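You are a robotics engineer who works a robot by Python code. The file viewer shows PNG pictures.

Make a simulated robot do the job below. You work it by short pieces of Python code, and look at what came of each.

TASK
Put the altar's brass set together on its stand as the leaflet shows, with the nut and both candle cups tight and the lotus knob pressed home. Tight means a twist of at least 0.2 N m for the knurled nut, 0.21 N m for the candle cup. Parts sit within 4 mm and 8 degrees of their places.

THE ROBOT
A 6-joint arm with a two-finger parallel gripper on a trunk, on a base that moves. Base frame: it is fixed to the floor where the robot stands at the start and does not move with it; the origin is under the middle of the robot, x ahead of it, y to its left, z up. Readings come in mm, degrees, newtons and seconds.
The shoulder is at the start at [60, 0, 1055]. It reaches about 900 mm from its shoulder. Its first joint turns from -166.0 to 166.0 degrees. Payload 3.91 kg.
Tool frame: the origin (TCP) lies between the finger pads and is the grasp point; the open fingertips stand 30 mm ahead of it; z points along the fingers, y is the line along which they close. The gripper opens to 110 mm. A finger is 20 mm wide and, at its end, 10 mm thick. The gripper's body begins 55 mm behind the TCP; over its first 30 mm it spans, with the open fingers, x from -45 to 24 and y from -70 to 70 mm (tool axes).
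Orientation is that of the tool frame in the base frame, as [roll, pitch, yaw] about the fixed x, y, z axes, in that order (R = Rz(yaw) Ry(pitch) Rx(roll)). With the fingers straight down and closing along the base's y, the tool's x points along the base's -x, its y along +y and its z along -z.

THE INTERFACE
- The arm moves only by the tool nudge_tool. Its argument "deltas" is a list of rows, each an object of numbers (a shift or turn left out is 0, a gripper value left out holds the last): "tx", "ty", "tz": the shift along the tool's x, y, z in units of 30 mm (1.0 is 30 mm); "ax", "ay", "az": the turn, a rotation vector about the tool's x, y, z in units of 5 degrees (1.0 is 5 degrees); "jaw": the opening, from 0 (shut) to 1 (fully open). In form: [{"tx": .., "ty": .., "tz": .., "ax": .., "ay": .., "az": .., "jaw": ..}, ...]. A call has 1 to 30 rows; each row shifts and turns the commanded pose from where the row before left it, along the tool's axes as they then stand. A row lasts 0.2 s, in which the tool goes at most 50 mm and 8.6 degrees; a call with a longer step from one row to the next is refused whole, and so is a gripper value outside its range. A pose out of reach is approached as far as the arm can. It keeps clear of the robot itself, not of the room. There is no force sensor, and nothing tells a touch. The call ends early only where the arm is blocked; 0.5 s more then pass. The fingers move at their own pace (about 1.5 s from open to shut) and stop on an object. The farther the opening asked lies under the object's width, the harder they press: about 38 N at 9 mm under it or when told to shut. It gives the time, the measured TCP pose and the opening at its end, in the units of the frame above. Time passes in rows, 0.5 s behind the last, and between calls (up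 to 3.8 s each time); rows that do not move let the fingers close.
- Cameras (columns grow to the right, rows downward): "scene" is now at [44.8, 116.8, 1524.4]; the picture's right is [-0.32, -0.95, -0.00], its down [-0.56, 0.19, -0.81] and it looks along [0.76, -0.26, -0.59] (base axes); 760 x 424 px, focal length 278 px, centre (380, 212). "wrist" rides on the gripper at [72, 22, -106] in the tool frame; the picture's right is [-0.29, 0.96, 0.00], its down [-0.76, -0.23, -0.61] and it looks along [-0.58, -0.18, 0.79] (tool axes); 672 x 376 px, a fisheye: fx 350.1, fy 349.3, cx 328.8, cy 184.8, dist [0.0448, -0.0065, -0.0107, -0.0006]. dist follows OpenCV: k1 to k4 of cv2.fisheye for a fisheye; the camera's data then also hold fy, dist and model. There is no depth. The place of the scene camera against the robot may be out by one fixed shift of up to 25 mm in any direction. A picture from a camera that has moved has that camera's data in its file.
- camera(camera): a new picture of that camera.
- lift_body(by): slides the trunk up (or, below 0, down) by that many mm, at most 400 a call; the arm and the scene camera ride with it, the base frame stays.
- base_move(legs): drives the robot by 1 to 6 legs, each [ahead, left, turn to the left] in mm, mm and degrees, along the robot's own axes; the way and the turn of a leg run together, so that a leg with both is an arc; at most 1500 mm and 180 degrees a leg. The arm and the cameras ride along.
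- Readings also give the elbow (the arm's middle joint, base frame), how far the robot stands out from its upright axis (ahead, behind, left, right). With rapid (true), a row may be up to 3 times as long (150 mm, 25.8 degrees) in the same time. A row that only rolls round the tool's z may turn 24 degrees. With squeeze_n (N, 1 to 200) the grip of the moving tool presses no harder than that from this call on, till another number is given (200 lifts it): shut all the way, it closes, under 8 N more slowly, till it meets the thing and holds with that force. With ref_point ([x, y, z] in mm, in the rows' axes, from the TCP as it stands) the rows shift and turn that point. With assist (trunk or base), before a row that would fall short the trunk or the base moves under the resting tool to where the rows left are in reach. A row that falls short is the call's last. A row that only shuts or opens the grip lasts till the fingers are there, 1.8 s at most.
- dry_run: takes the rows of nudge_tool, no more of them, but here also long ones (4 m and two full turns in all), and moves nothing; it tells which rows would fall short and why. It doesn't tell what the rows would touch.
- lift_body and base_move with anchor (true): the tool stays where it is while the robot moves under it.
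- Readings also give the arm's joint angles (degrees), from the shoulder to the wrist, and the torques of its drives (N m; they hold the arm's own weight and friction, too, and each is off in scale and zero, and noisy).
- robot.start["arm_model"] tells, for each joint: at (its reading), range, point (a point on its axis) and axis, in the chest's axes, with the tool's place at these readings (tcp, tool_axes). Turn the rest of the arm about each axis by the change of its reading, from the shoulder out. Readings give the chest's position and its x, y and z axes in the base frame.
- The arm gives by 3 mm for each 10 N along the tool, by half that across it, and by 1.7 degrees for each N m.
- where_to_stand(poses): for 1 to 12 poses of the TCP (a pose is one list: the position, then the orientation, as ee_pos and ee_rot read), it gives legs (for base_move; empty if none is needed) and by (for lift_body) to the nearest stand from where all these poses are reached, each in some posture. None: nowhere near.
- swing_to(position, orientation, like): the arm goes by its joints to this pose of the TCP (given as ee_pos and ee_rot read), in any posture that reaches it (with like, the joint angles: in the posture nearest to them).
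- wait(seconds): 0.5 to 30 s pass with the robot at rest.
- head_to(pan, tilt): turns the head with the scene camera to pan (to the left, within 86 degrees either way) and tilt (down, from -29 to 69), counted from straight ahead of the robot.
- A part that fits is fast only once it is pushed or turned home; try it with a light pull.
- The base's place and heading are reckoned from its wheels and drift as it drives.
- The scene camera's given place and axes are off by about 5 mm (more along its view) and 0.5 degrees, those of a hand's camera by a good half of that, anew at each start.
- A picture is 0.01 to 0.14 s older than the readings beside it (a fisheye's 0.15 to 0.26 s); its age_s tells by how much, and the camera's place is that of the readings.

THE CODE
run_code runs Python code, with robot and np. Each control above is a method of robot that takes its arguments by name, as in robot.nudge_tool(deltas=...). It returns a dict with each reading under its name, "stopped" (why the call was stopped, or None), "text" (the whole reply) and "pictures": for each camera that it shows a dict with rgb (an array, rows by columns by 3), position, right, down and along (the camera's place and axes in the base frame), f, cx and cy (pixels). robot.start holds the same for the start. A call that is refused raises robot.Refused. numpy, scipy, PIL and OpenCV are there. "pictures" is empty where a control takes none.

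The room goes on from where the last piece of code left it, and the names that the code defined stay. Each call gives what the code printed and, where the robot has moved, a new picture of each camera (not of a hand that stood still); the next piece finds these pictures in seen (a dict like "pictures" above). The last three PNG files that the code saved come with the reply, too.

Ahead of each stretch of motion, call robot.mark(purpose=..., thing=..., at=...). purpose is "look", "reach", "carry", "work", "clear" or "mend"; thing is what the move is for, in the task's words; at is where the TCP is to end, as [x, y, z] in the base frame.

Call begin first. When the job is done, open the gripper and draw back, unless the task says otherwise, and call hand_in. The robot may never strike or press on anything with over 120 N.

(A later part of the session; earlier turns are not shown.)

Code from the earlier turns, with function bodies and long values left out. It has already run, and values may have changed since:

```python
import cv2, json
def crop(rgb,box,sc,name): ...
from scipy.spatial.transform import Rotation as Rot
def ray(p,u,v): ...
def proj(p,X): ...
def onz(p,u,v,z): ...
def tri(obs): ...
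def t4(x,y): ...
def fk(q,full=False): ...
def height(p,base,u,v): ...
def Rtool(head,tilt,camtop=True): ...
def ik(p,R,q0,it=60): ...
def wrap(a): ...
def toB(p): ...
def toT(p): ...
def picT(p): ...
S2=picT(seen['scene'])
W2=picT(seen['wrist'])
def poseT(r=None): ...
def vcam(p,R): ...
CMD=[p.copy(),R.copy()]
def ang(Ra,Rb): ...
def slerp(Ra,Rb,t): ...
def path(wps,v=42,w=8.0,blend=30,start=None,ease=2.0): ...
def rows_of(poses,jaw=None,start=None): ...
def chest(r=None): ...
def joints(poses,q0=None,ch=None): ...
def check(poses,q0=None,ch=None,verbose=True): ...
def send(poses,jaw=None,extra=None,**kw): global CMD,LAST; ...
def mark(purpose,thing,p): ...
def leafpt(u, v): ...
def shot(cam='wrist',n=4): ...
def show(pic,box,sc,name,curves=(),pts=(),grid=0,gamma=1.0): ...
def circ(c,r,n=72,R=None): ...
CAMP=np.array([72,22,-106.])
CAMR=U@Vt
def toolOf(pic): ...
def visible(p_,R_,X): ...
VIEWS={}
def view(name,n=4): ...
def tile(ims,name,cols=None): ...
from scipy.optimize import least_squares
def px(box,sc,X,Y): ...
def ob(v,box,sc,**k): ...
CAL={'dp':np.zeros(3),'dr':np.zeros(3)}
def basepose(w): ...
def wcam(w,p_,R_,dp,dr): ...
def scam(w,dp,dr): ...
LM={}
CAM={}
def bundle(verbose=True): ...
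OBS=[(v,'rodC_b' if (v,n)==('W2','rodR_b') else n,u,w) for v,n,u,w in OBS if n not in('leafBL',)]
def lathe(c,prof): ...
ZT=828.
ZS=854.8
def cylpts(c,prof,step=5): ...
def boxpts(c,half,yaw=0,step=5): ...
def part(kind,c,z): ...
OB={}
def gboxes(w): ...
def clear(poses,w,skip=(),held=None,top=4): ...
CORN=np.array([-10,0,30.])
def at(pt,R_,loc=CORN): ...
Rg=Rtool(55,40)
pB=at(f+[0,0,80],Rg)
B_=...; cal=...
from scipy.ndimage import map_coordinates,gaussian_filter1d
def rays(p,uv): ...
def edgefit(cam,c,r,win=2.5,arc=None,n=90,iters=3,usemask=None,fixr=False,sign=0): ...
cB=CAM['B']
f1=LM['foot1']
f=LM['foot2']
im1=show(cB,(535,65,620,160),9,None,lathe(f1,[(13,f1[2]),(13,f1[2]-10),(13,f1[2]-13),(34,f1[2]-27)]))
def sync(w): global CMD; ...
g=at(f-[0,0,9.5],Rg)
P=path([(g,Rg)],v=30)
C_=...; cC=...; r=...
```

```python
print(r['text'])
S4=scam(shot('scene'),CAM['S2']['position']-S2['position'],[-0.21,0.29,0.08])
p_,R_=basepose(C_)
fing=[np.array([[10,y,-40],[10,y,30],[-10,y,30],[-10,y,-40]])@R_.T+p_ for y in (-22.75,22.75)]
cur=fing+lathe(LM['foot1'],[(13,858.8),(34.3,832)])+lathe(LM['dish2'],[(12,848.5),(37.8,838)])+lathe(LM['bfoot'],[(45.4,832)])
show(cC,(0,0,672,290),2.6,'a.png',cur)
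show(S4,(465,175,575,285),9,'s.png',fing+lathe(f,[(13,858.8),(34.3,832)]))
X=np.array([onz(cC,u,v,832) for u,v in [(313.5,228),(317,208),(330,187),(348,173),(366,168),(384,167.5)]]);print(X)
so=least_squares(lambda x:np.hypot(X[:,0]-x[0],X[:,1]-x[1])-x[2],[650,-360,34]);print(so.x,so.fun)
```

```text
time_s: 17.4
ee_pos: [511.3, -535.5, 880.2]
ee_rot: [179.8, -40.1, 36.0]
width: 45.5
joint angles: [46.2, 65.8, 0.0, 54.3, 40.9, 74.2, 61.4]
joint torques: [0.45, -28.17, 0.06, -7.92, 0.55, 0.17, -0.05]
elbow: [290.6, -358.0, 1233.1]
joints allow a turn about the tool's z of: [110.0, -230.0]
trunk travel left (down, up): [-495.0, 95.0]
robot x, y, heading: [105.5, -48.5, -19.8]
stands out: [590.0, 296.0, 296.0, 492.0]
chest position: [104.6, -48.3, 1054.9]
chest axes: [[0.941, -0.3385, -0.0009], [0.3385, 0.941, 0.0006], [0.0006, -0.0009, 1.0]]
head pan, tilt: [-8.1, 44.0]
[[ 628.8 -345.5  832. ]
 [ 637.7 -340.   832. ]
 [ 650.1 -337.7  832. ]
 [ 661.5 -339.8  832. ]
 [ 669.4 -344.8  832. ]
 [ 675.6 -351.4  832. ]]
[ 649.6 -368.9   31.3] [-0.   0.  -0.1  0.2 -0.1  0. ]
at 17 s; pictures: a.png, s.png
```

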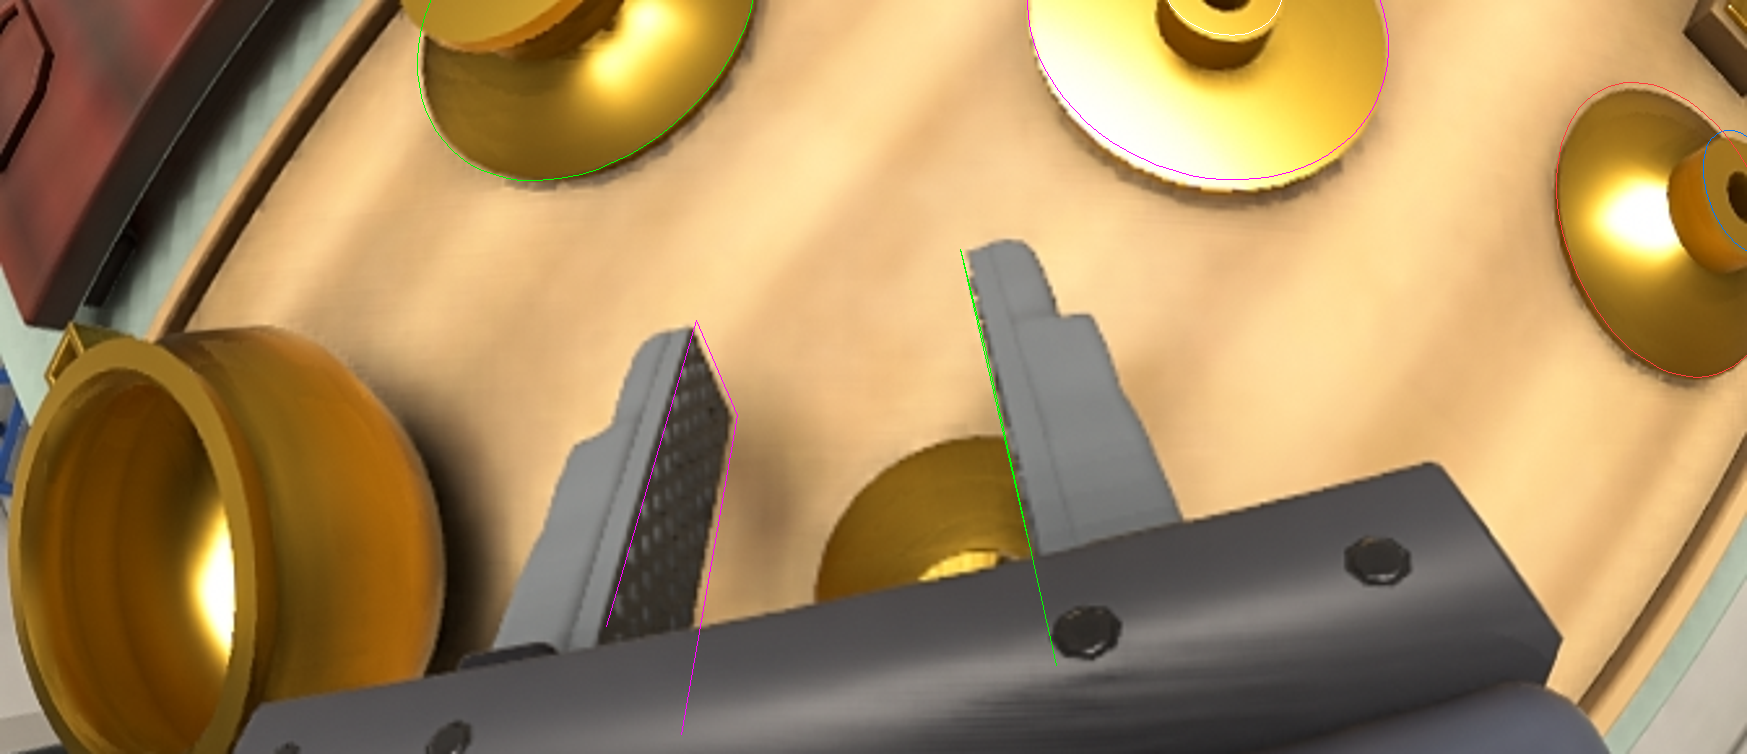

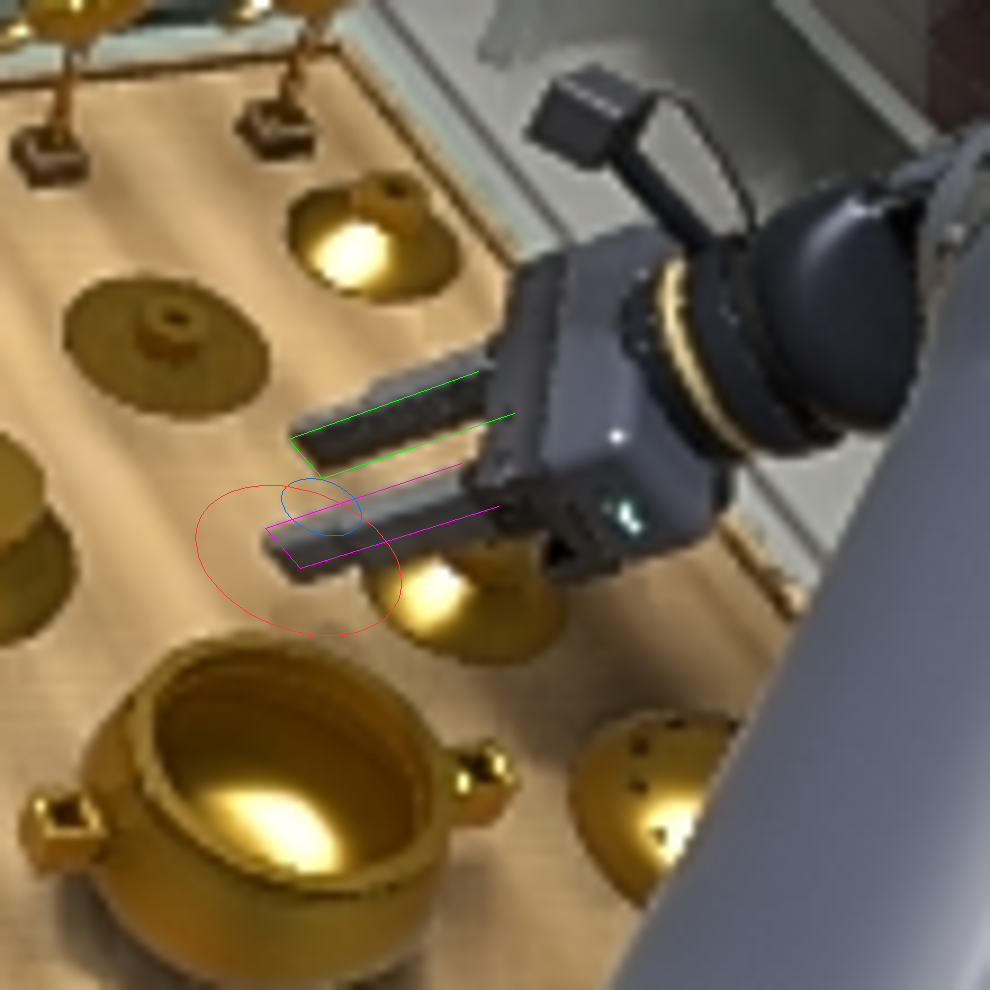

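```python
so=least_squares(lambda x:np.hypot(X[:,0]-x[0],X[:,1]-x[1])-34.2,[650,-360]);fn=np.r_[so.x,858.]
print(fn,onz(S4,465+465/9,175+590/9,832))
OB['foot2']=part('foot',fn,ZT)
for h in (55,65,75):
    R_=Rtool(h,40);clear([(at(fn-[0,0,10],R_),R_)],50,skip=('foot2',));check([(at(fn-[0,0,10],R_),R_)])
Rg=Rtool(62,40);pB=at(fn+[0,0,22],Rg)
P=path([(CMD[0]+[0,0,26],CMD[1]),(pB,Rg)],v=20,blend=15)
if check(P) and clear(P,50)>8:
    mark("mend","candlestick foot",pB);r=send(P,jaw=54)
    D_=view('D');cD=cal(D_)
    show(cD,(0,0,672,290),2.6,'a.png',lathe(fn,[(13,858),(34.2,832)]))
```

```text
[ 649.2 -372.3  858. ] [ 641.4 -380.1  832. ]
clear [('lid', (16.7, 'body', 0)), ('tray', (20.0, 'tip', 0)), ('bowl', (62.5, 'body', 0)), ('dish2', (63.7, 'tip', 0))]
rows 1 ik True margin [114.  48.  99.  45. 125.  36. 111.] maxstep [4. 4. 0. 8. 2. 5. 0.] end [50. 70.  0. 47. 39. 79. 61.]
clear [('lid', (18.3, 'body', 0)), ('tray', (20.0, 'tip', 0)), ('dish2', (60.0, 'tip', 0)), ('bowl', (67.7, 'fing', 0))]
rows 1 ik True margin [115.  44.  99.  36. 128.  27. 114.] maxstep [ 3.  8.  0. 16.  5. 14.  4.] end [49. 74.  0. 38. 36. 88. 58.]
clear [('tray', (20.0, 'tip', 0)), ('lid', (30.4, 'body', 0)), ('dish2', (57.6, 'tip', 0)), ('bowl', (69.3, 'fing', 0))]
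rows 1 ik True margin [116.  40.  99.  26. 131.  18. 119.] maxstep [ 2. 12.  0. 26.  8. 23.  8.] end [48. 78.  0. 28. 33. 97. 53.]
rows 6 ik True margin [114.  49.  99.  39. 123.  27. 109.] maxstep [1. 2. 0. 5. 1. 4. 1.] end [50. 69.  0. 41. 37. 88. 60.]
clear [('foot2', (23.8, 'fing', 0)), ('tray', (25.5, 'tip', 0)), ('bowl', (37.1, 'body', 0)), ('dish2', (40.2, 'tip', 0))]
t 18.8 at [ 643.  -382.6  911.3] err [-0.7 -0.1  1.9] rot [-0.1  0.  -0.1] w 53.5 q [50. 69.  0. 41. 37. 88. 60.] tq [0.31, -29.38, -0.04, -8.23, 0.64, 0.2, -0.08]
D pic-cmd [-1.9 -0.6  2.9] [0.01, 0.02, -0.19]
at 19 s; pictures: scene, wrist, a.png
```

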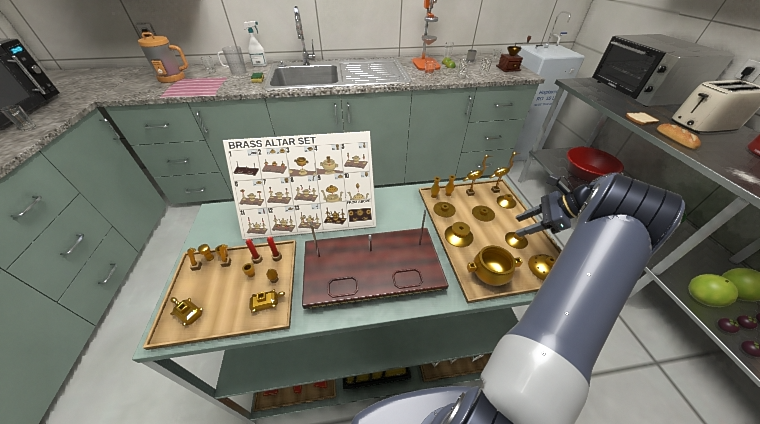

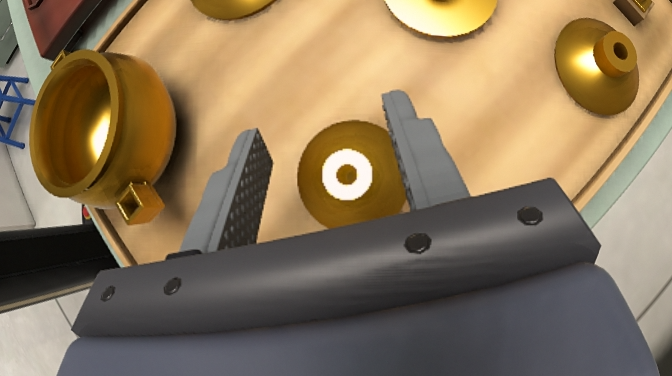

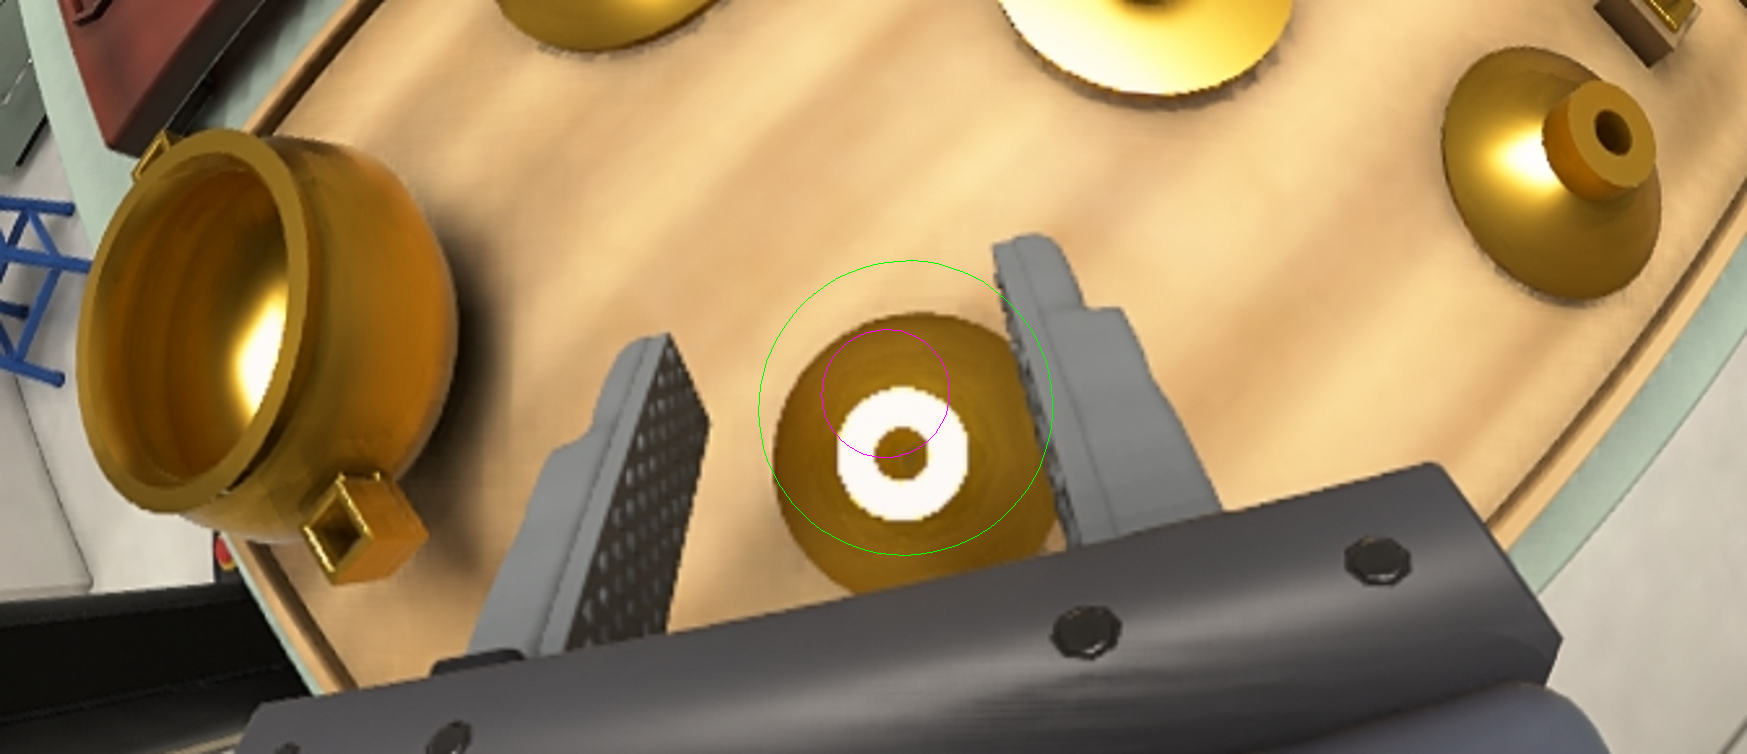

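```python
def hole(v,n,uv,r_,z=None,win=1.5,add=True,**k):
    cam=cal(VIEWS[v]);z=LM[n][2] if z is None else z
    c,rr,e,kk=edgefit(cam,onz(cam,*uv,z),r_,win,**k);print(v,n,c,rr,e,kk)
    if add: OBS.append((v,n)+tuple(proj(cam,c)[0]))
    return c
hole('D','foot1',(619.5,50),5.3)
ob('D',(0,0),2.6,sockR=(335,530),standFR=(107,147))
bundle(False);print(CAL,{k:LM[k] for k in ('foot1','sockR','rodL_t','rodR_t','rodC_t')})
cD=CAM['D'];fn,rr,e,k=edgefit(cD,onz(cD,346.5,174,LM['foot1'][2]),13.2);print(fn,rr,e)
sync(D_);OB['foot2']=part('foot',fn,ZT)
g=at(fn-[0,0,9.5],Rg)
P=path([(g+[0,0,20],Rg),(g,Rg)],v=12,blend=8)
if check(P) and clear(P,54,skip=('foot2',))>10:
    mark("mend","candlestick foot",g);r=send(P)
    E_=view('E');cE=cal(E_)
    c,rr,e,k=edgefit(cE,fn,13.3,3);print(c,rr,e,k,edgefit(cE,c,5.2,1.5))
    p_,R_=basepose(E_);print('neck top in tool',R_.T@(c-p_),'corner',p_+R_@CORN)
    show(cE,(230,60,450,250),4.5,'a.png',[circ(c,rr)])
```

```text
D foot1 [ 816.2 -436.8  858.8] 5.52 0.06 90
{'dp': array([-1.4,  1.5,  0.6]), 'dr': array([-0.3,  0.1, -0.2])} {'foot1': array([ 816.6, -435.6,  858.8]), 'sockR': array([ 542. , -313.9,  880.3]), 'rodL_t': array([656.9, 220.5, 995.8]), 'rodR_t': array([655.8, -72.7, 995.8]), 'rodC_t': array([656.3,  74.1, 918.1])}
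[ 644.8 -382.3  858.8] 13.29 0.11
rows 6 ik True margin [114.  45.  99.  37. 127.  27. 111.] maxstep [0. 1. 0. 1. 0. 1. 0.] end [50. 73.  0. 39. 36. 87. 59.]
clear [('lid', (18.2, 'body', 5)), ('tray', (21.3, 'tip', 5)), ('bowl', (67.1, 'fing', 5)), ('dish2', (69.1, 'tip', 5))]
t 20.3 at [ 640.1 -392.2  878.5] err [ 0.7  0.4 -0.2] rot [-0.1  0.1 -0.1] w 53.5 q [50. 73.  0. 39. 36. 87. 59.] tq [-0.58, -30.4, -0.06, -8.28, 0.66, 0.1, -0.01]
E pic-cmd [ 0.1  0.4 -1.1] [0.01, 0.09, -0.18]
[ 646.5 -381.6  858.8] 12.96 0.1 90 (array([ 646.5, -381.7,  858.8]), 5.26, 0.1, 90)
neck top in tool [-2.8  1.  22.8] corner [ 645.2 -381.9  848.6]
at 20 s; pictures: scene, wrist, a.png
```

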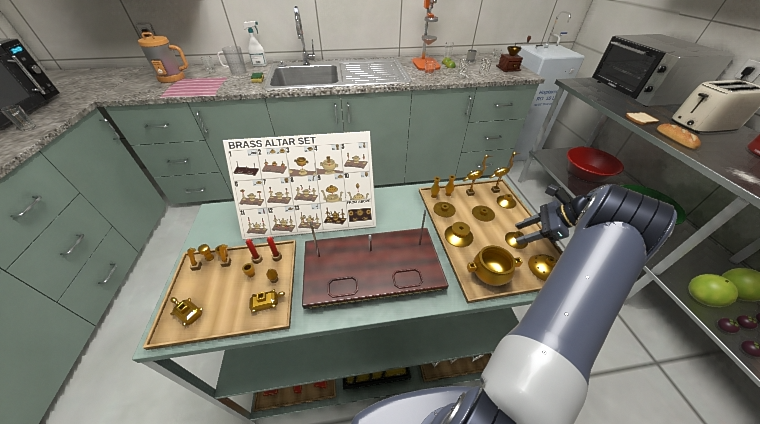

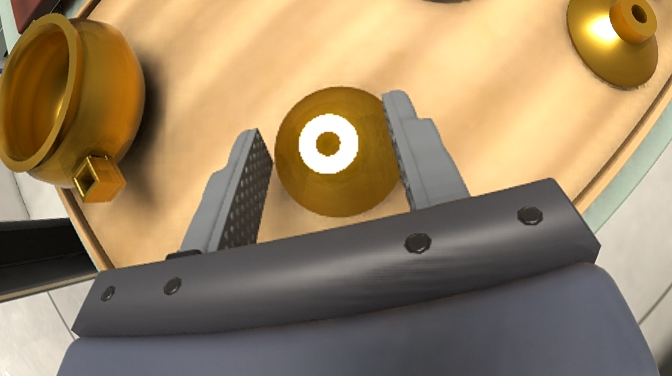

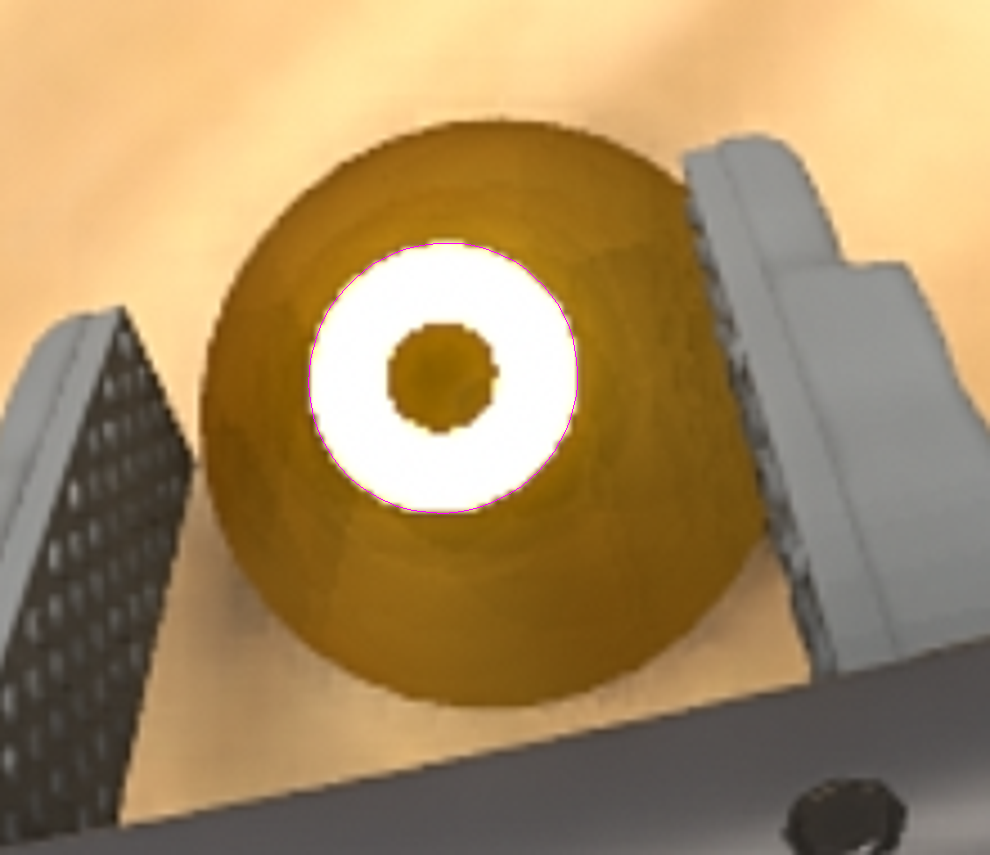

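```python
def gmask(w):
    m=np.zeros((376,672),np.uint8);c=wcam(W2,np.zeros(3),np.eye(3),CAL['dp'],CAL['dr'])
    cv2.fillPoly(m,[np.array([(50,376),(72,336),(100,268),(552,176),(600,250),(600,262),(640,295),(672,335),(672,376)])],1)
    for sg in (-1,1):
        for ys,zs,xs in (((w/2,w/2+11),(-50,30),10),((w/2,w/2+17),(-50,10),11)):
            X=np.array([[x,sg*y,z] for x in(-xs,xs) for y in ys for z in np.linspace(*zs,4)]);cv2.fillConvexPoly(m,cv2.convexHull(proj(c,X).round().astype(np.int32)),1)
    return cv2.dilate(m,np.ones((3,3),np.uint8))
for v,c0 in (('B',LM['foot2']),('D',fn),('E',c)):
    cam=cal(VIEWS[v]);m=gmask(VIEWS[v]['width'])
    a=edgefit(cam,np.r_[c0[:2],858.8],13.1,2,usemask=m);b=edgefit(cam,a[0],5.3,1.5,usemask=m);d=edgefit(cam,np.r_[c0[:2],832],34,2,usemask=m)
    print(v,cam['position'],a,b[1],d)
cE=cal(E_);hole('E','foot1',(638.5,13),5.3)
ob('E',(0,0),1,sockR=(86,178))
tile([show(cE,(560,0,672,100),8,None,lathe(LM['foot1'],[(13,858.8),(13,846),(34.2,832)])),show(cE,(50,130,150,215),8,None,pts=[LM['sockR']],grid=10)],'a.png')
```

```text
B [ 667.1 -364.8 1093.8] (array([ 666.4, -328.6,  858.8]), 13.35, 0.12, 90) 5.1 (array([ 666.3, -328.6,  832. ]), 33.92, 0.11, 74)
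D [ 656.8 -405.9 1038. ] (array([ 644.1, -383.4,  858.8]), 13.31, 0.11, 90) 5.33 (array([ 644. , -383.6,  832. ]), 34.22, 0.09, 44)
E [ 654.3 -415.2 1004.2] (array([ 646.5, -381.6,  858.8]), 12.96, 0.1, 90) 5.26 (array([ 646.3, -381.5,  832. ]), 33.45, 0.07, 57)
E foot1 [ 813.8 -435.2  858.8] 5.37 0.05 90
at 20 s; pictures: a.png
```

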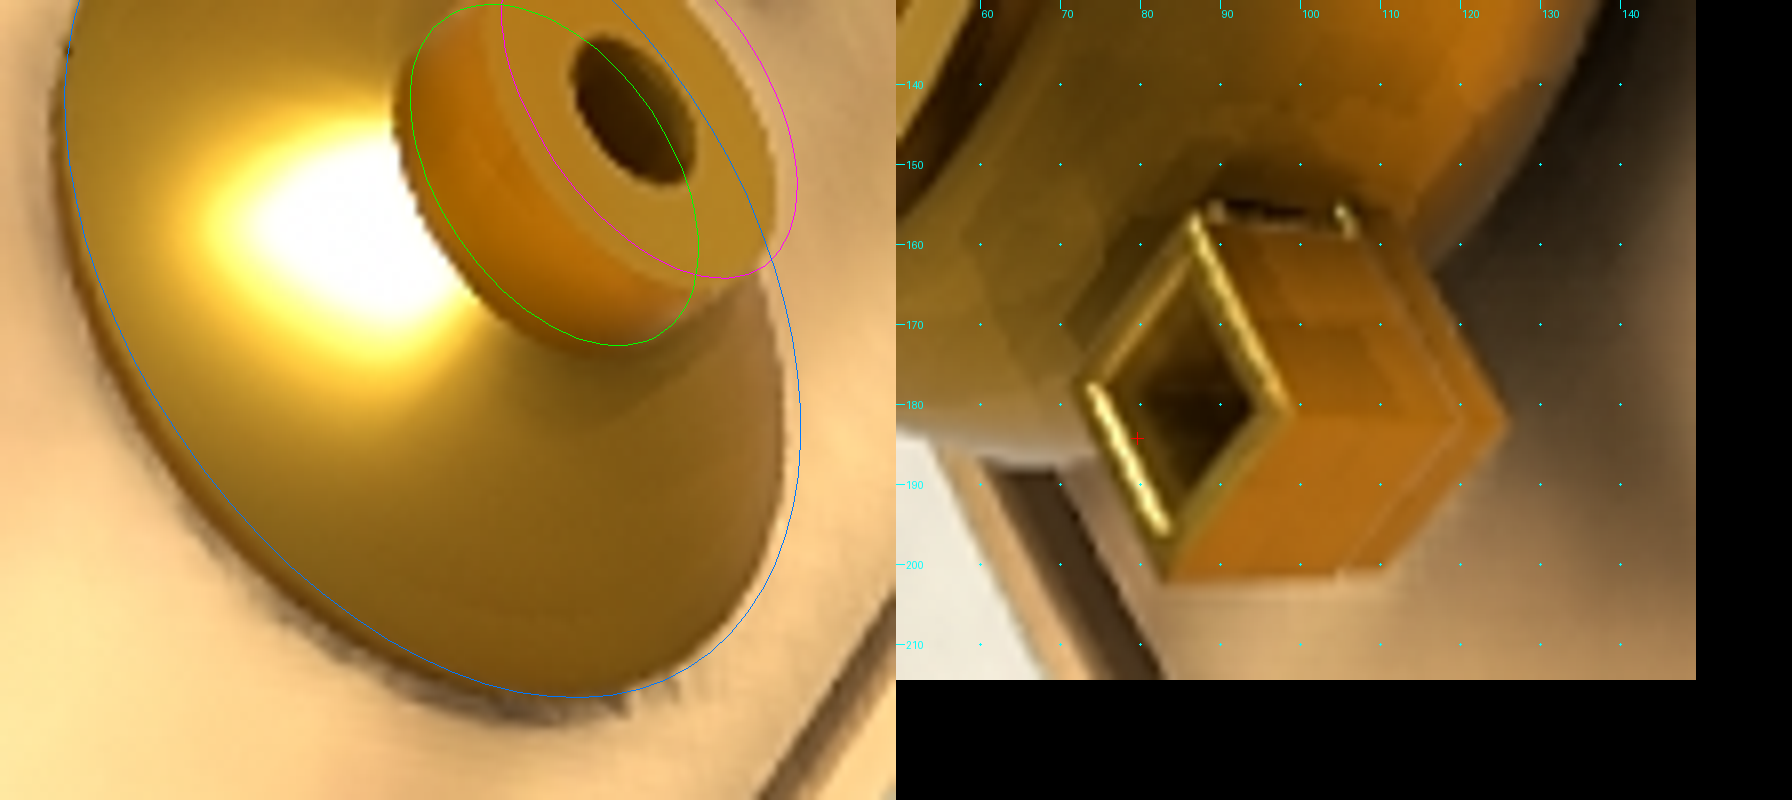

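```python
print(E_['age_s'],D_['age_s'],C_['age_s'],B_['age_s'])
E2=view('E2');print(E2['age_s'],E2['position']-E_['position'])
cam=cal(E2);m=gmask(53.5)
a=edgefit(cam,np.r_[c[:2],858.8],13.1,2,usemask=m);b=edgefit(cam,a[0],5.3,1.5,usemask=m);d=edgefit(cam,np.r_[c[:2],832],34,2,usemask=m)
print(cam['position'],a,b[1],d)
hole('E2','foot1',(640,11),5.3,add=False)
print(np.abs(E2['rgb'].astype(int)-E_['rgb']).mean())
```

```text
0.224 0.224 0.228 0.212
E2 pic-cmd [ 0.1  0.4 -1.1] [0.01, 0.09, -0.18]
0.224 [0. 0. 0.]
[ 654.3 -415.2 1004.2] (array([ 646.5, -381.7,  858.8]), 12.92, 0.1, 90) 5.3 (array([ 646.3, -381.5,  832. ]), 33.45, 0.07, 57)
E2 foot1 [ 813.8 -435.2  858.8] 5.37 0.06 90
8.785078415231341
at 20 s; pictures: none, as the robot has not moved
```

```python
OBS=[o for o in OBS if o[0] not in ('D','E')];CAM.pop('D',None)
LAST=robot.wait(seconds=0.5);print(LAST['time_s'],poseT()[0])
E2=view('E2');print(E2['age_s'],E2['position']-E_['position'])
cam=cal(E2);m=gmask(53.5)
a=edgefit(cam,np.r_[c[:2],858.8],13.1,2,usemask=m);b=edgefit(cam,a[0],5.3,1.5,usemask=m);d=edgefit(cam,np.r_[c[:2],832],34,2,usemask=m)
print(cam['position'],a,b[1],d)
hole('E2','foot1',(640,11),5.3)
show(cam,(50,130,150,215),8,'a.png',pts=[LM['sockR']],grid=10)
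```

```text
20.8 [ 640.1 -392.2  878.6]
E2 pic-cmd [ 0.2  0.5 -1. ] [-0.01, 0.09, -0.19]
0.2 [0.1 0.1 0.1]
[ 654.3 -415.2 1004.3] (array([ 646. , -381.2,  858.8]), 13.13, 0.08, 90) 5.35 (array([ 645.8, -381.1,  832. ]), 33.88, 0.1, 55)
E2 foot1 [ 815.8 -435.5  858.8] 5.47 0.06 90
at 21 s; pictures: scene, wrist, a.png
```

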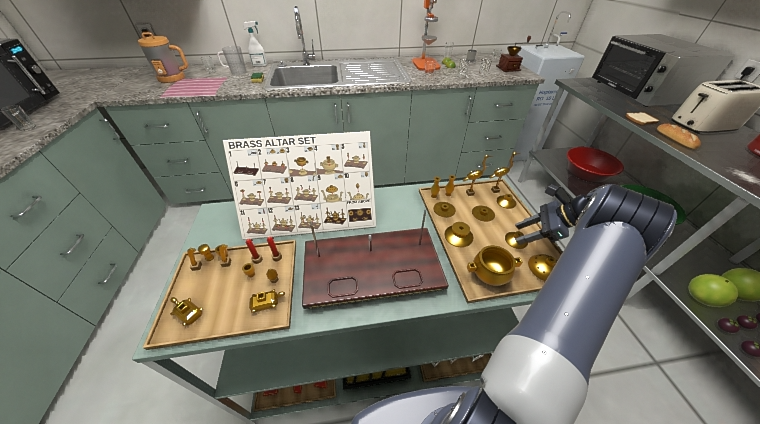

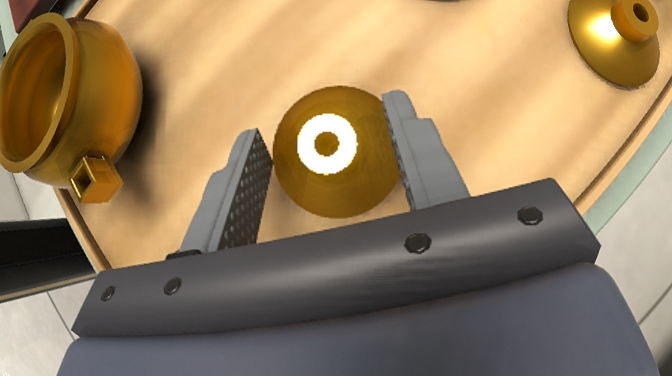

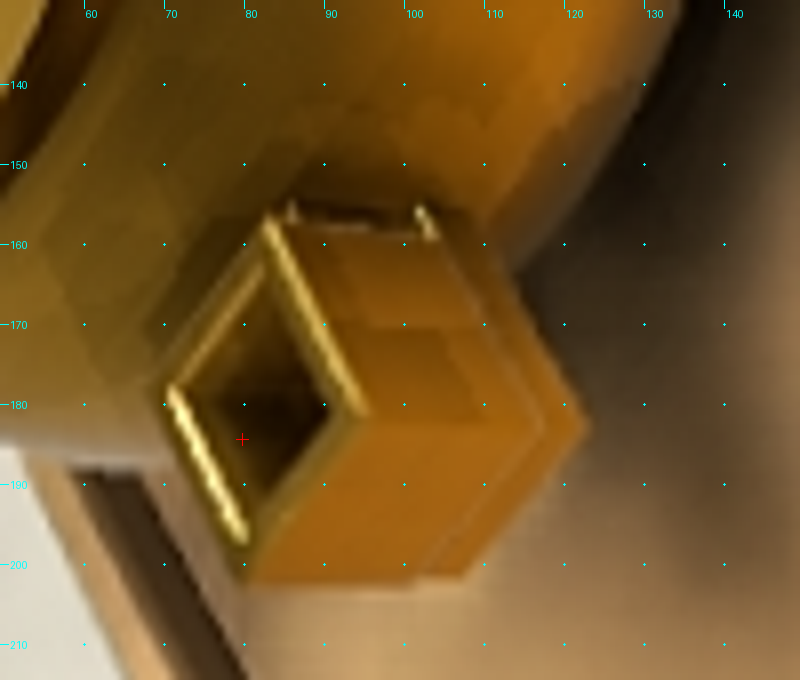

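```python
ob('E2',(50,130),8,sockR=(258,400))
bundle(False);print(CAL,{k:LM[k] for k in ('foot1','sockR','rodL_t','rodR_t','rodC_t')})
_view=view
def view(name,n=3,wait=True):
    global LAST
    if wait: LAST=robot.wait(seconds=0.5)
    return _view(name,n)
def grip(w,**kw):
    global LAST
    LAST=robot.nudge_tool(deltas=[{'jaw':float(w/110)}],**kw);print('grip',LAST['width'],LAST['stopped'],poseT()[0]-CMD[0],LAST['joint torques']);return LAST
def hv(h): return np.array([np.cos(np.radians(h)),np.sin(np.radians(h)),0])
del OB['foot2']
T=LM['rodL_t']
for h in (45,55,62):
    R_=Rtool(h,40);ps=[(at([T[0],T[1],z],R_),R_) for z in np.linspace(1040,ZS+20,8)];print(h);clear(ps,26);check(ps,q0=[-10,20,0,100,60,40,90])
Rp=Rtool(58,40);pp=at(T-hv(58)*46+[0,0,38],Rp)
P=path([(CMD[0]+[0,0,150],CMD[1]),(at([640,-130,1055],Rp),slerp(CMD[1],Rp,.5)),(pp,Rp)],blend=80)
check(P);clear(P,26)
mark("reach","candlestick foot",CMD[0]);grip(0)
print(LAST['text'])
```

```text
{'dp': array([-1.8,  1.2, -0. ]), 'dr': array([-0.3,  0.2, -0.3])} {'foot1': array([ 817.5, -435.9,  857.5]), 'sockR': array([ 543.5, -313.2,  879.9]), 'rodL_t': array([657.5, 220.8, 995.9]), 'rodR_t': array([656.4, -72.2, 995.9]), 'rodC_t': array([656.8,  74.5, 918.2])}
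45
clear [('rodL', (7.9, 'fing', 7)), ('stand', (20.0, 'tip', 7)), ('rodC', (32.4, 'body', 7)), ('tray', (46.8, 'tip', 7))]
rows 8 ik True margin [144.  76.  99.  52.  77.  84.  42.] maxstep [10.  3.  0.  7. 27.  9. 40.] end [-20.  42.   0. 100.  87.  16.  72.]
55
clear [('rodL', (7.7, 'tip', 7)), ('stand', (20.0, 'tip', 7)), ('rodC', (28.4, 'body', 7)), ('tray', (46.8, 'tip', 7))]
rows 8 ik True margin [147.  75.  99.  55.  88.  76.  57.] maxstep [ 7.  5.  0. 10. 20.  3. 25.] end [-17.  43.   0.  97.  76.  25.  73.]
62
clear [('rodL', (7.6, 'tip', 2)), ('stand', (20.0, 'tip', 7)), ('rodC', (33.3, 'body', 7)), ('tray', (46.8, 'tip', 7))]
rows 8 ik True margin [149.  74.  99.  57.  94.  70.  65.] maxstep [ 5.  7.  0. 12. 17.  5. 17.] end [-15.  44.   0.  95.  70.  30.  72.]
rows 19 ik True margin [114.  46.  99.  36. 118.  19.  68.] maxstep [6. 6. 0. 8. 1. 5. 5.] end [-11.  22.   0.  96.  45.  42. 104.]
clear [('lid', (28.0, 'body', 0)), ('tray', (31.6, 'tip', 0)), ('rodR', (53.3, 'tip', 11)), ('rodL', (55.5, 'tip', 18))]
grip 23.5 None [-0.4  1.2  1.1] [-0.41, -29.2, -0.22, -8.61, 0.52, 0.22, -0.05]
time_s: 21.8
ee_pos: [474.7, -579.7, 879.8]
ee_rot: [179.7, -40.2, 43.3]
width: 23.5
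joint angles: [50.5, 72.8, 0.0, 39.5, 36.5, 86.8, 58.2]
joint torques: [-0.41, -29.2, -0.22, -8.61, 0.52, 0.22, -0.05]
elbow: [275.0, -386.2, 1194.2]
joints allow a turn about the tool's z of: [110.0, -230.0]
trunk travel left (down, up): [-495.0, 95.0]
robot x, y, heading: [105.5, -48.5, -19.8]
stands out: [570.0, 296.0, 296.0, 557.0]
chest position: [104.5, -48.5, 1054.9]
chest axes: [[0.941, -0.3385, -0.0008], [0.3385, 0.941, 0.0008], [0.0005, -0.001, 1.0]]
head pan, tilt: [-8.1, 44.0]
at 22 s; pictures: scene, wrist
```

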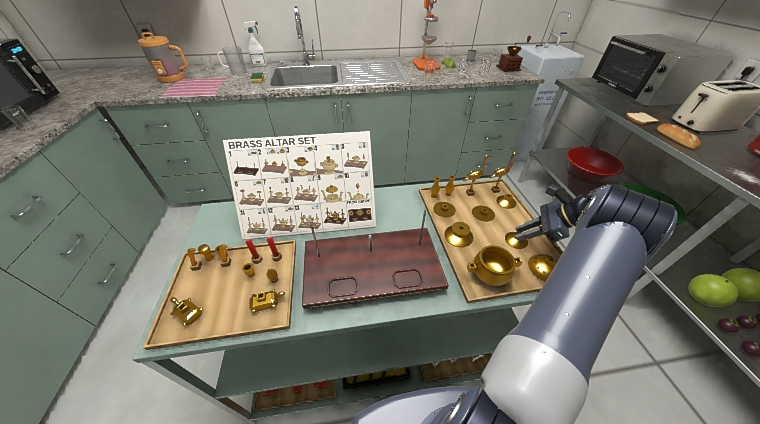

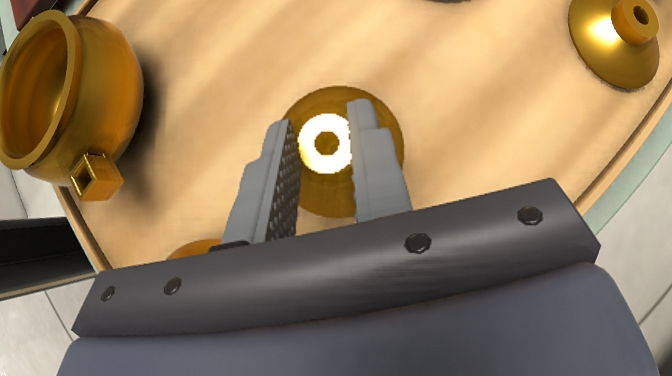

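```python
from scipy.spatial import cKDTree
def heldclear(poses,H,skip=(),top=3):
    res={}
    for n,P_ in OB.items():
        if n in skip: continue
        t=cKDTree(P_);dd=[t.query(H@R_.T+p_)[0].min() for p_,R_ in poses];res[n]=(round(float(min(dd)),1),int(np.argmin(dd)))
    o=sorted(res.items(),key=lambda a:a[1][0])[:top];print('held',o);return o[0][1][0]
def dense(P,k=3):
    Q=[tuple(CMD)]+list(P);return [(a[0]+(b[0]-a[0])*t,slerp(a[1],b[1],t)) for a,b in zip(Q,Q[1:]) for t in np.linspace(0,1,k+1)[1:]]
HELD=(part('foot',a[0],ZT)-CMD[0])@CMD[1]
RGRASP=CMD[1].copy()
if check(P) and heldclear(dense(P),HELD)>15:
    mark("carry","candlestick foot",pp);r=send(P)
    F_=view('F');cF=cal(F_)
    show(cF,(0,0,672,290),2.6,'a.png',pts=[LM[k] for k in LM if k.startswith('rod') or k.startswith('stand')])
```

```text
rows 19 ik True margin [114.  46.  99.  36. 118.  19.  68.] maxstep [6. 6. 0. 8. 1. 5. 5.] end [-11.  22.   0.  96.  45.  42. 104.]
held [('rodL', (16.5, 56)), ('rodR', (30.3, 37)), ('lid', (36.4, 0))]
t 26.6 at [ 620.4  170.1 1061.7] err [-6.5 -1.9 -1.6] rot [0.2 0.1 0.3] w 23.4 q [-11.  21.   0.  98.  46.  42. 102.] tq [0.09, -16.05, -0.14, -10.4, 0.67, -0.22, -0.04]
F pic-cmd [-6.  -2.3 -0.5] [0.07, -0.08, 0.1]
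at 27 s; pictures: scene, wrist, a.png
```

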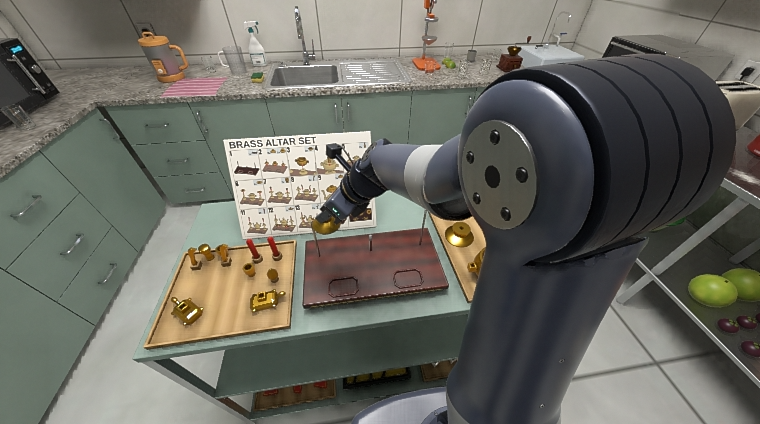

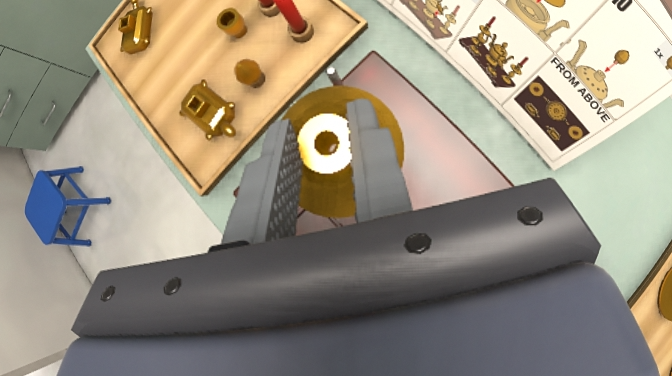

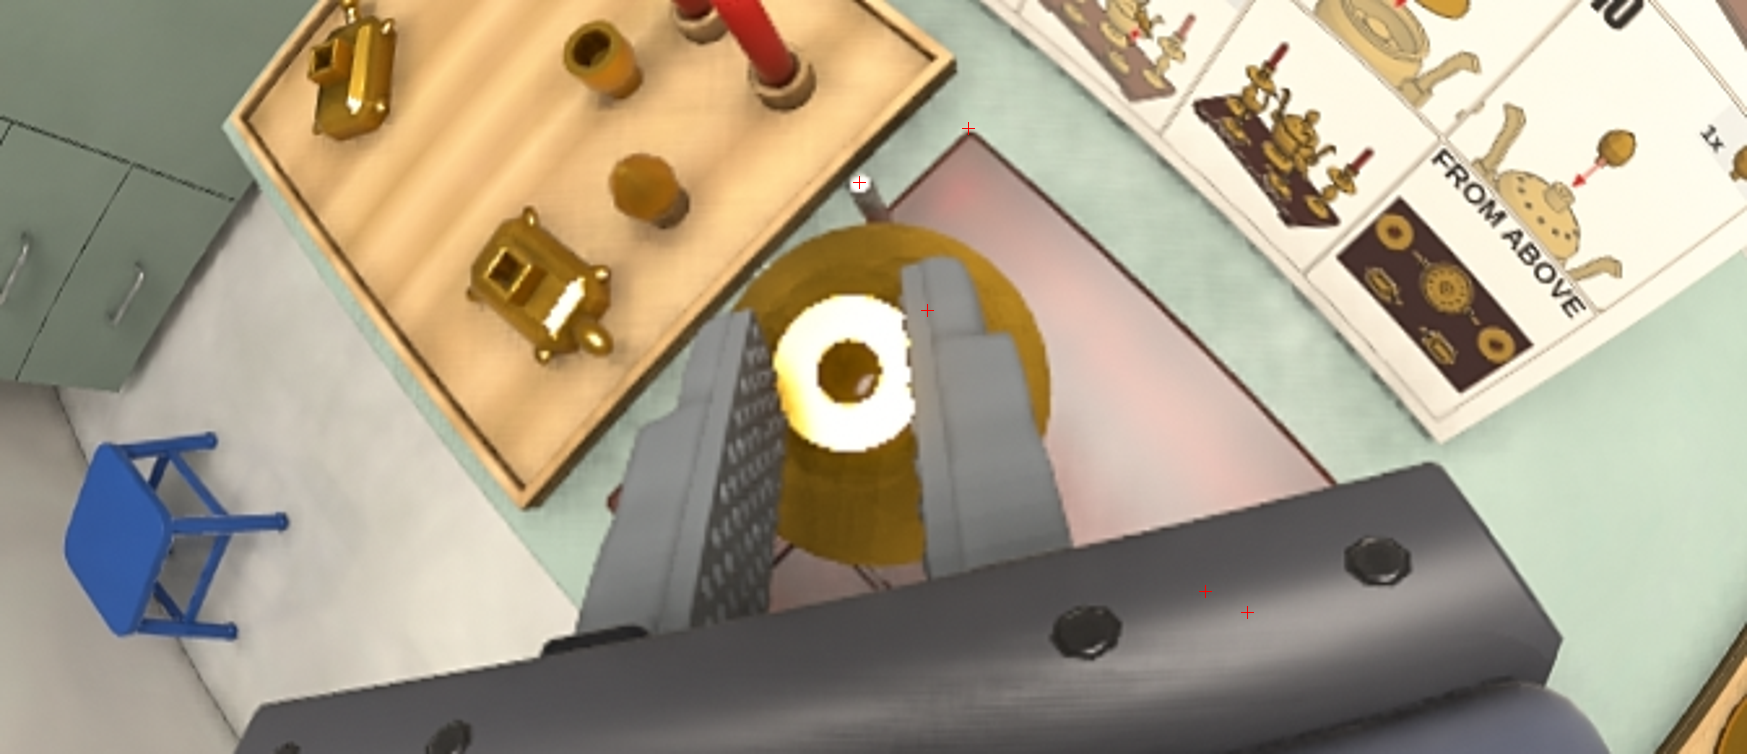

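```python
def blob(cam,uv,rad=7,bright=True,thr=.5):
    u,v=int(round(uv[0])),int(round(uv[1]));a=cam['rgb'][v-rad:v+rad+1,u-rad:u+rad+1].astype(float).min(2)
    if not bright: a=255-cam['rgb'][v-rad:v+rad+1,u-rad:u+rad+1].astype(float).max(2)
    t=np.median(a)+(a.max()-np.median(a))*thr;m=(a>t).astype(np.uint8);n,lab=cv2.connectedComponents(m);k=lab[np.unravel_index(np.argmax(a),a.shape)]
    ys,xs=np.nonzero(lab==k);return u-rad+xs.mean(),v-rad+ys.mean(),np.sqrt(len(xs)/np.pi)
tp=blob(cF,(330.3,70.5));print(tp)
OBS.append(('F','rodL_t',tp[0],tp[1]));ob('F',(0,0),2.6,standBL=(969,131),leafBR=(1442,442))
bundle(False);cF=CAM['F'];sync(F_);print(CAL,LM['rodL_t'],CMD[0])
m=gmask(24);zt=CMD[0][2]-20.2
h1=edgefit(cF,onz(cF,326,142.5,zt),5.3,1.5);print(h1)
h2=edgefit(cF,np.r_[h1[0][:2],zt-26.8],34,2,usemask=m);print(h2)
h3=edgefit(cF,h1[0],13.1,1.5,usemask=m);print(h3)
tip=onz(cF,tp[0],tp[1],LM['rodL_t'][2]);print('tip',tip)
show(cF,(260,50,420,230),5,'a.png',[circ(*h1[:2]),circ(*h2[:2]),circ(tip,3)])
```

```text
(np.float64(330.44736842105266), np.float64(70.07894736842105), np.float64(3.477898169151024))
{'dp': array([-2.2,  1.3,  0.2]), 'dr': array([-0.2,  0.2, -0.3])} [657.4 220.5 996. ] [ 620.6  170.1 1062.1]
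(array([ 627.2,  180.6, 1041.9]), 5.31, 0.08, 90)
(array([ 626.9,  180.8, 1015.1]), 33.89, 0.08, 32)
(array([ 627.2,  180.6, 1041.9]), 13.1, 0.05, 45)
tip [657.4 220.5 996. ]
at 27 s; pictures: a.png
```

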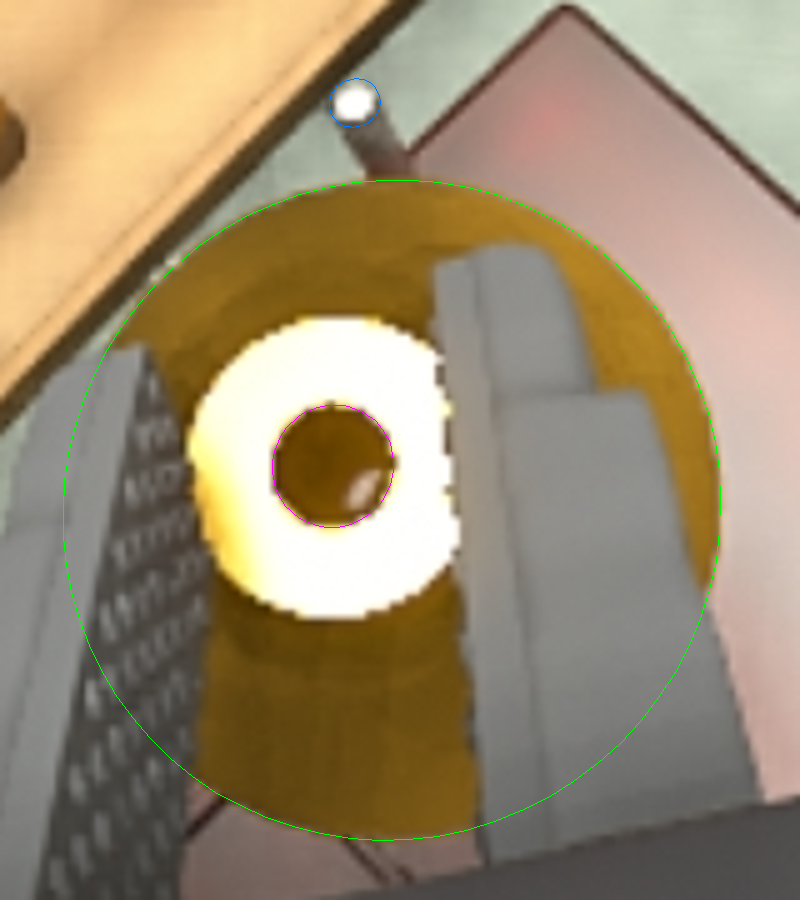

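```python
axis=(h1[0][:2]+h2[0][:2])/2
d=np.r_[tip[:2]-axis,0];print(d)
HTOP=CMD[1].T@(np.r_[axis,zt]-CMD[0])
p1=CMD[0]+d+[0,0,-6];p2=CMD[0]+d+[0,0,-38]
P=path([(p1,CMD[1]),(p2,CMD[1])],v=16,blend=6)
if check(P):
    mark("carry","candlestick foot",p2+[0,0,-150]);r=send(P)
    G_=view('G');cG=cal(G_);p_,R_=basepose(G_);print('bore now',p_+R_@HTOP,'tip',tip)
    show(cG,(260,50,420,230),5,'a.png',[circ(p_+R_@HTOP,5.3),circ(tip,2.7)])
```

```text
[30.3 39.9  0. ]
rows 8 ik True margin [149.  88.  99.  55. 116.  73.  65.] maxstep [1. 2. 0. 2. 2. 1. 2.] end [-15.  30.   0.  93.  48.  37. 102.]
t 29.0 at [ 655.5  211.3 1040.8] err [ 4.5  1.3 16.7] rot [ 1.4 -1.1 -0.2] w 23.8 q [-15.  29.   0.  92.  49.  37. 102.] tq [0.92, 5.93, 0.03, 10.79, -2.82, 0.28, -0.25]
G pic-cmd [ 3.2  0.1 18.3] [1.42, -1.17, -0.25]
bore now [ 661.7  221.8 1021.7] tip [657.4 220.5 996. ]
at 30 s; pictures: scene, wrist, a.png
```

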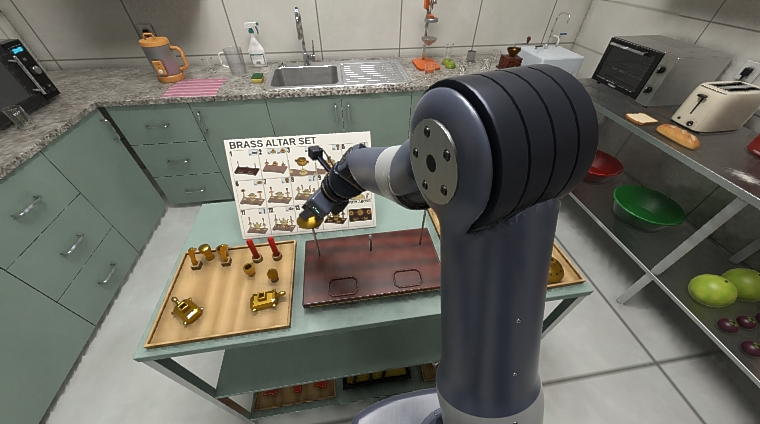

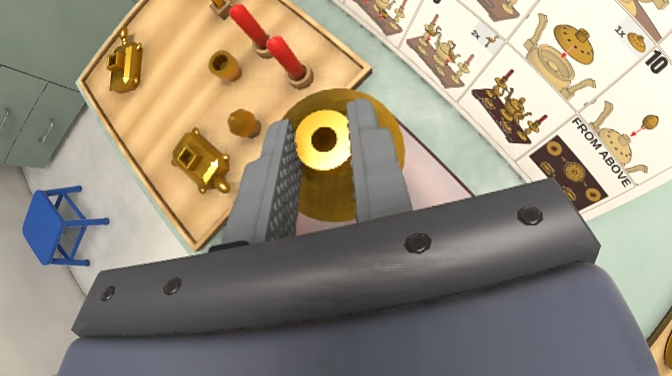

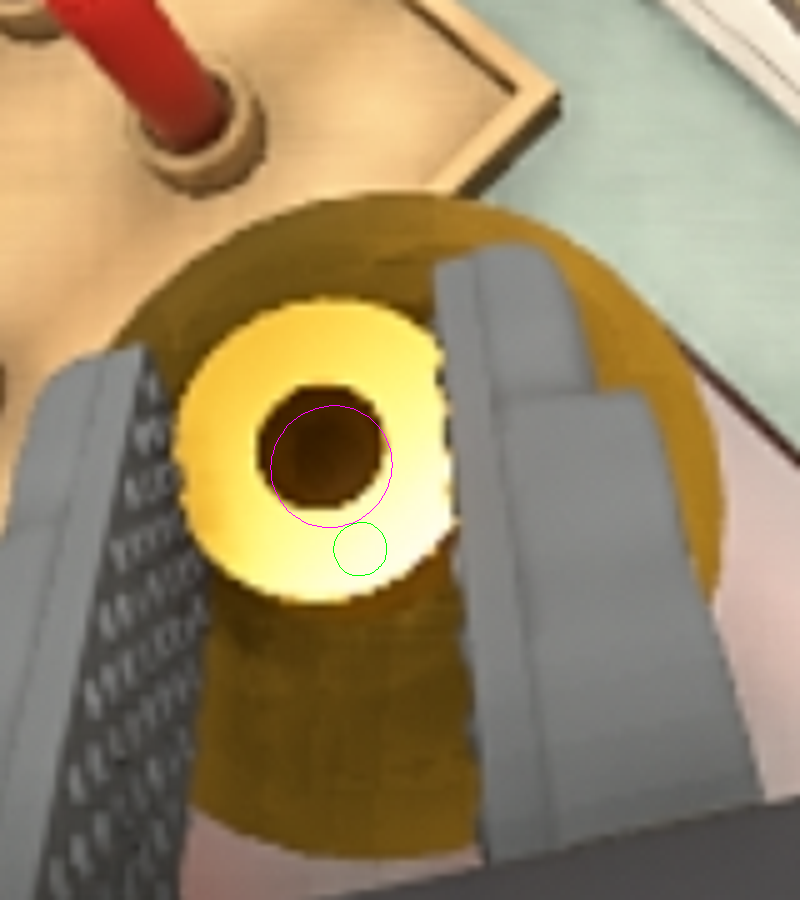

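```python
p3=CMD[0]+[0,0,30]
mark("mend","candlestick foot",p3);r=send(path([(p3,CMD[1])],v=16))
H_=view('H');cH=cal(H_);p_,R_=basepose(H_);print('bore if unslipped',p_+R_@HTOP,'tip',tip)
show(cH,(0,0,672,290),2.6,'a.png',[circ(p_+R_@HTOP,5.3),circ(tip,2.7)],pts=[LM[k] for k in LM if k.startswith('leaf') or k.startswith('stand')])
```

```text
t 30.6 at [ 654.7  211.1 1053.6] err [ 3.7  1.1 -0.5] rot [-0.2  0.1 -0. ] w 23.6 q [-16.  27.   0.  90.  44.  40. 108.] tq [0.19, -18.94, -0.1, -10.59, 0.68, -0.29, -0.08]
H pic-cmd [4.  0.4 1.4] [0.03, -0.06, -0.13]
bore if unslipped [ 661.3  221.3 1034.4] tip [657.4 220.5 996. ]
at 31 s; pictures: scene, wrist, a.png
```

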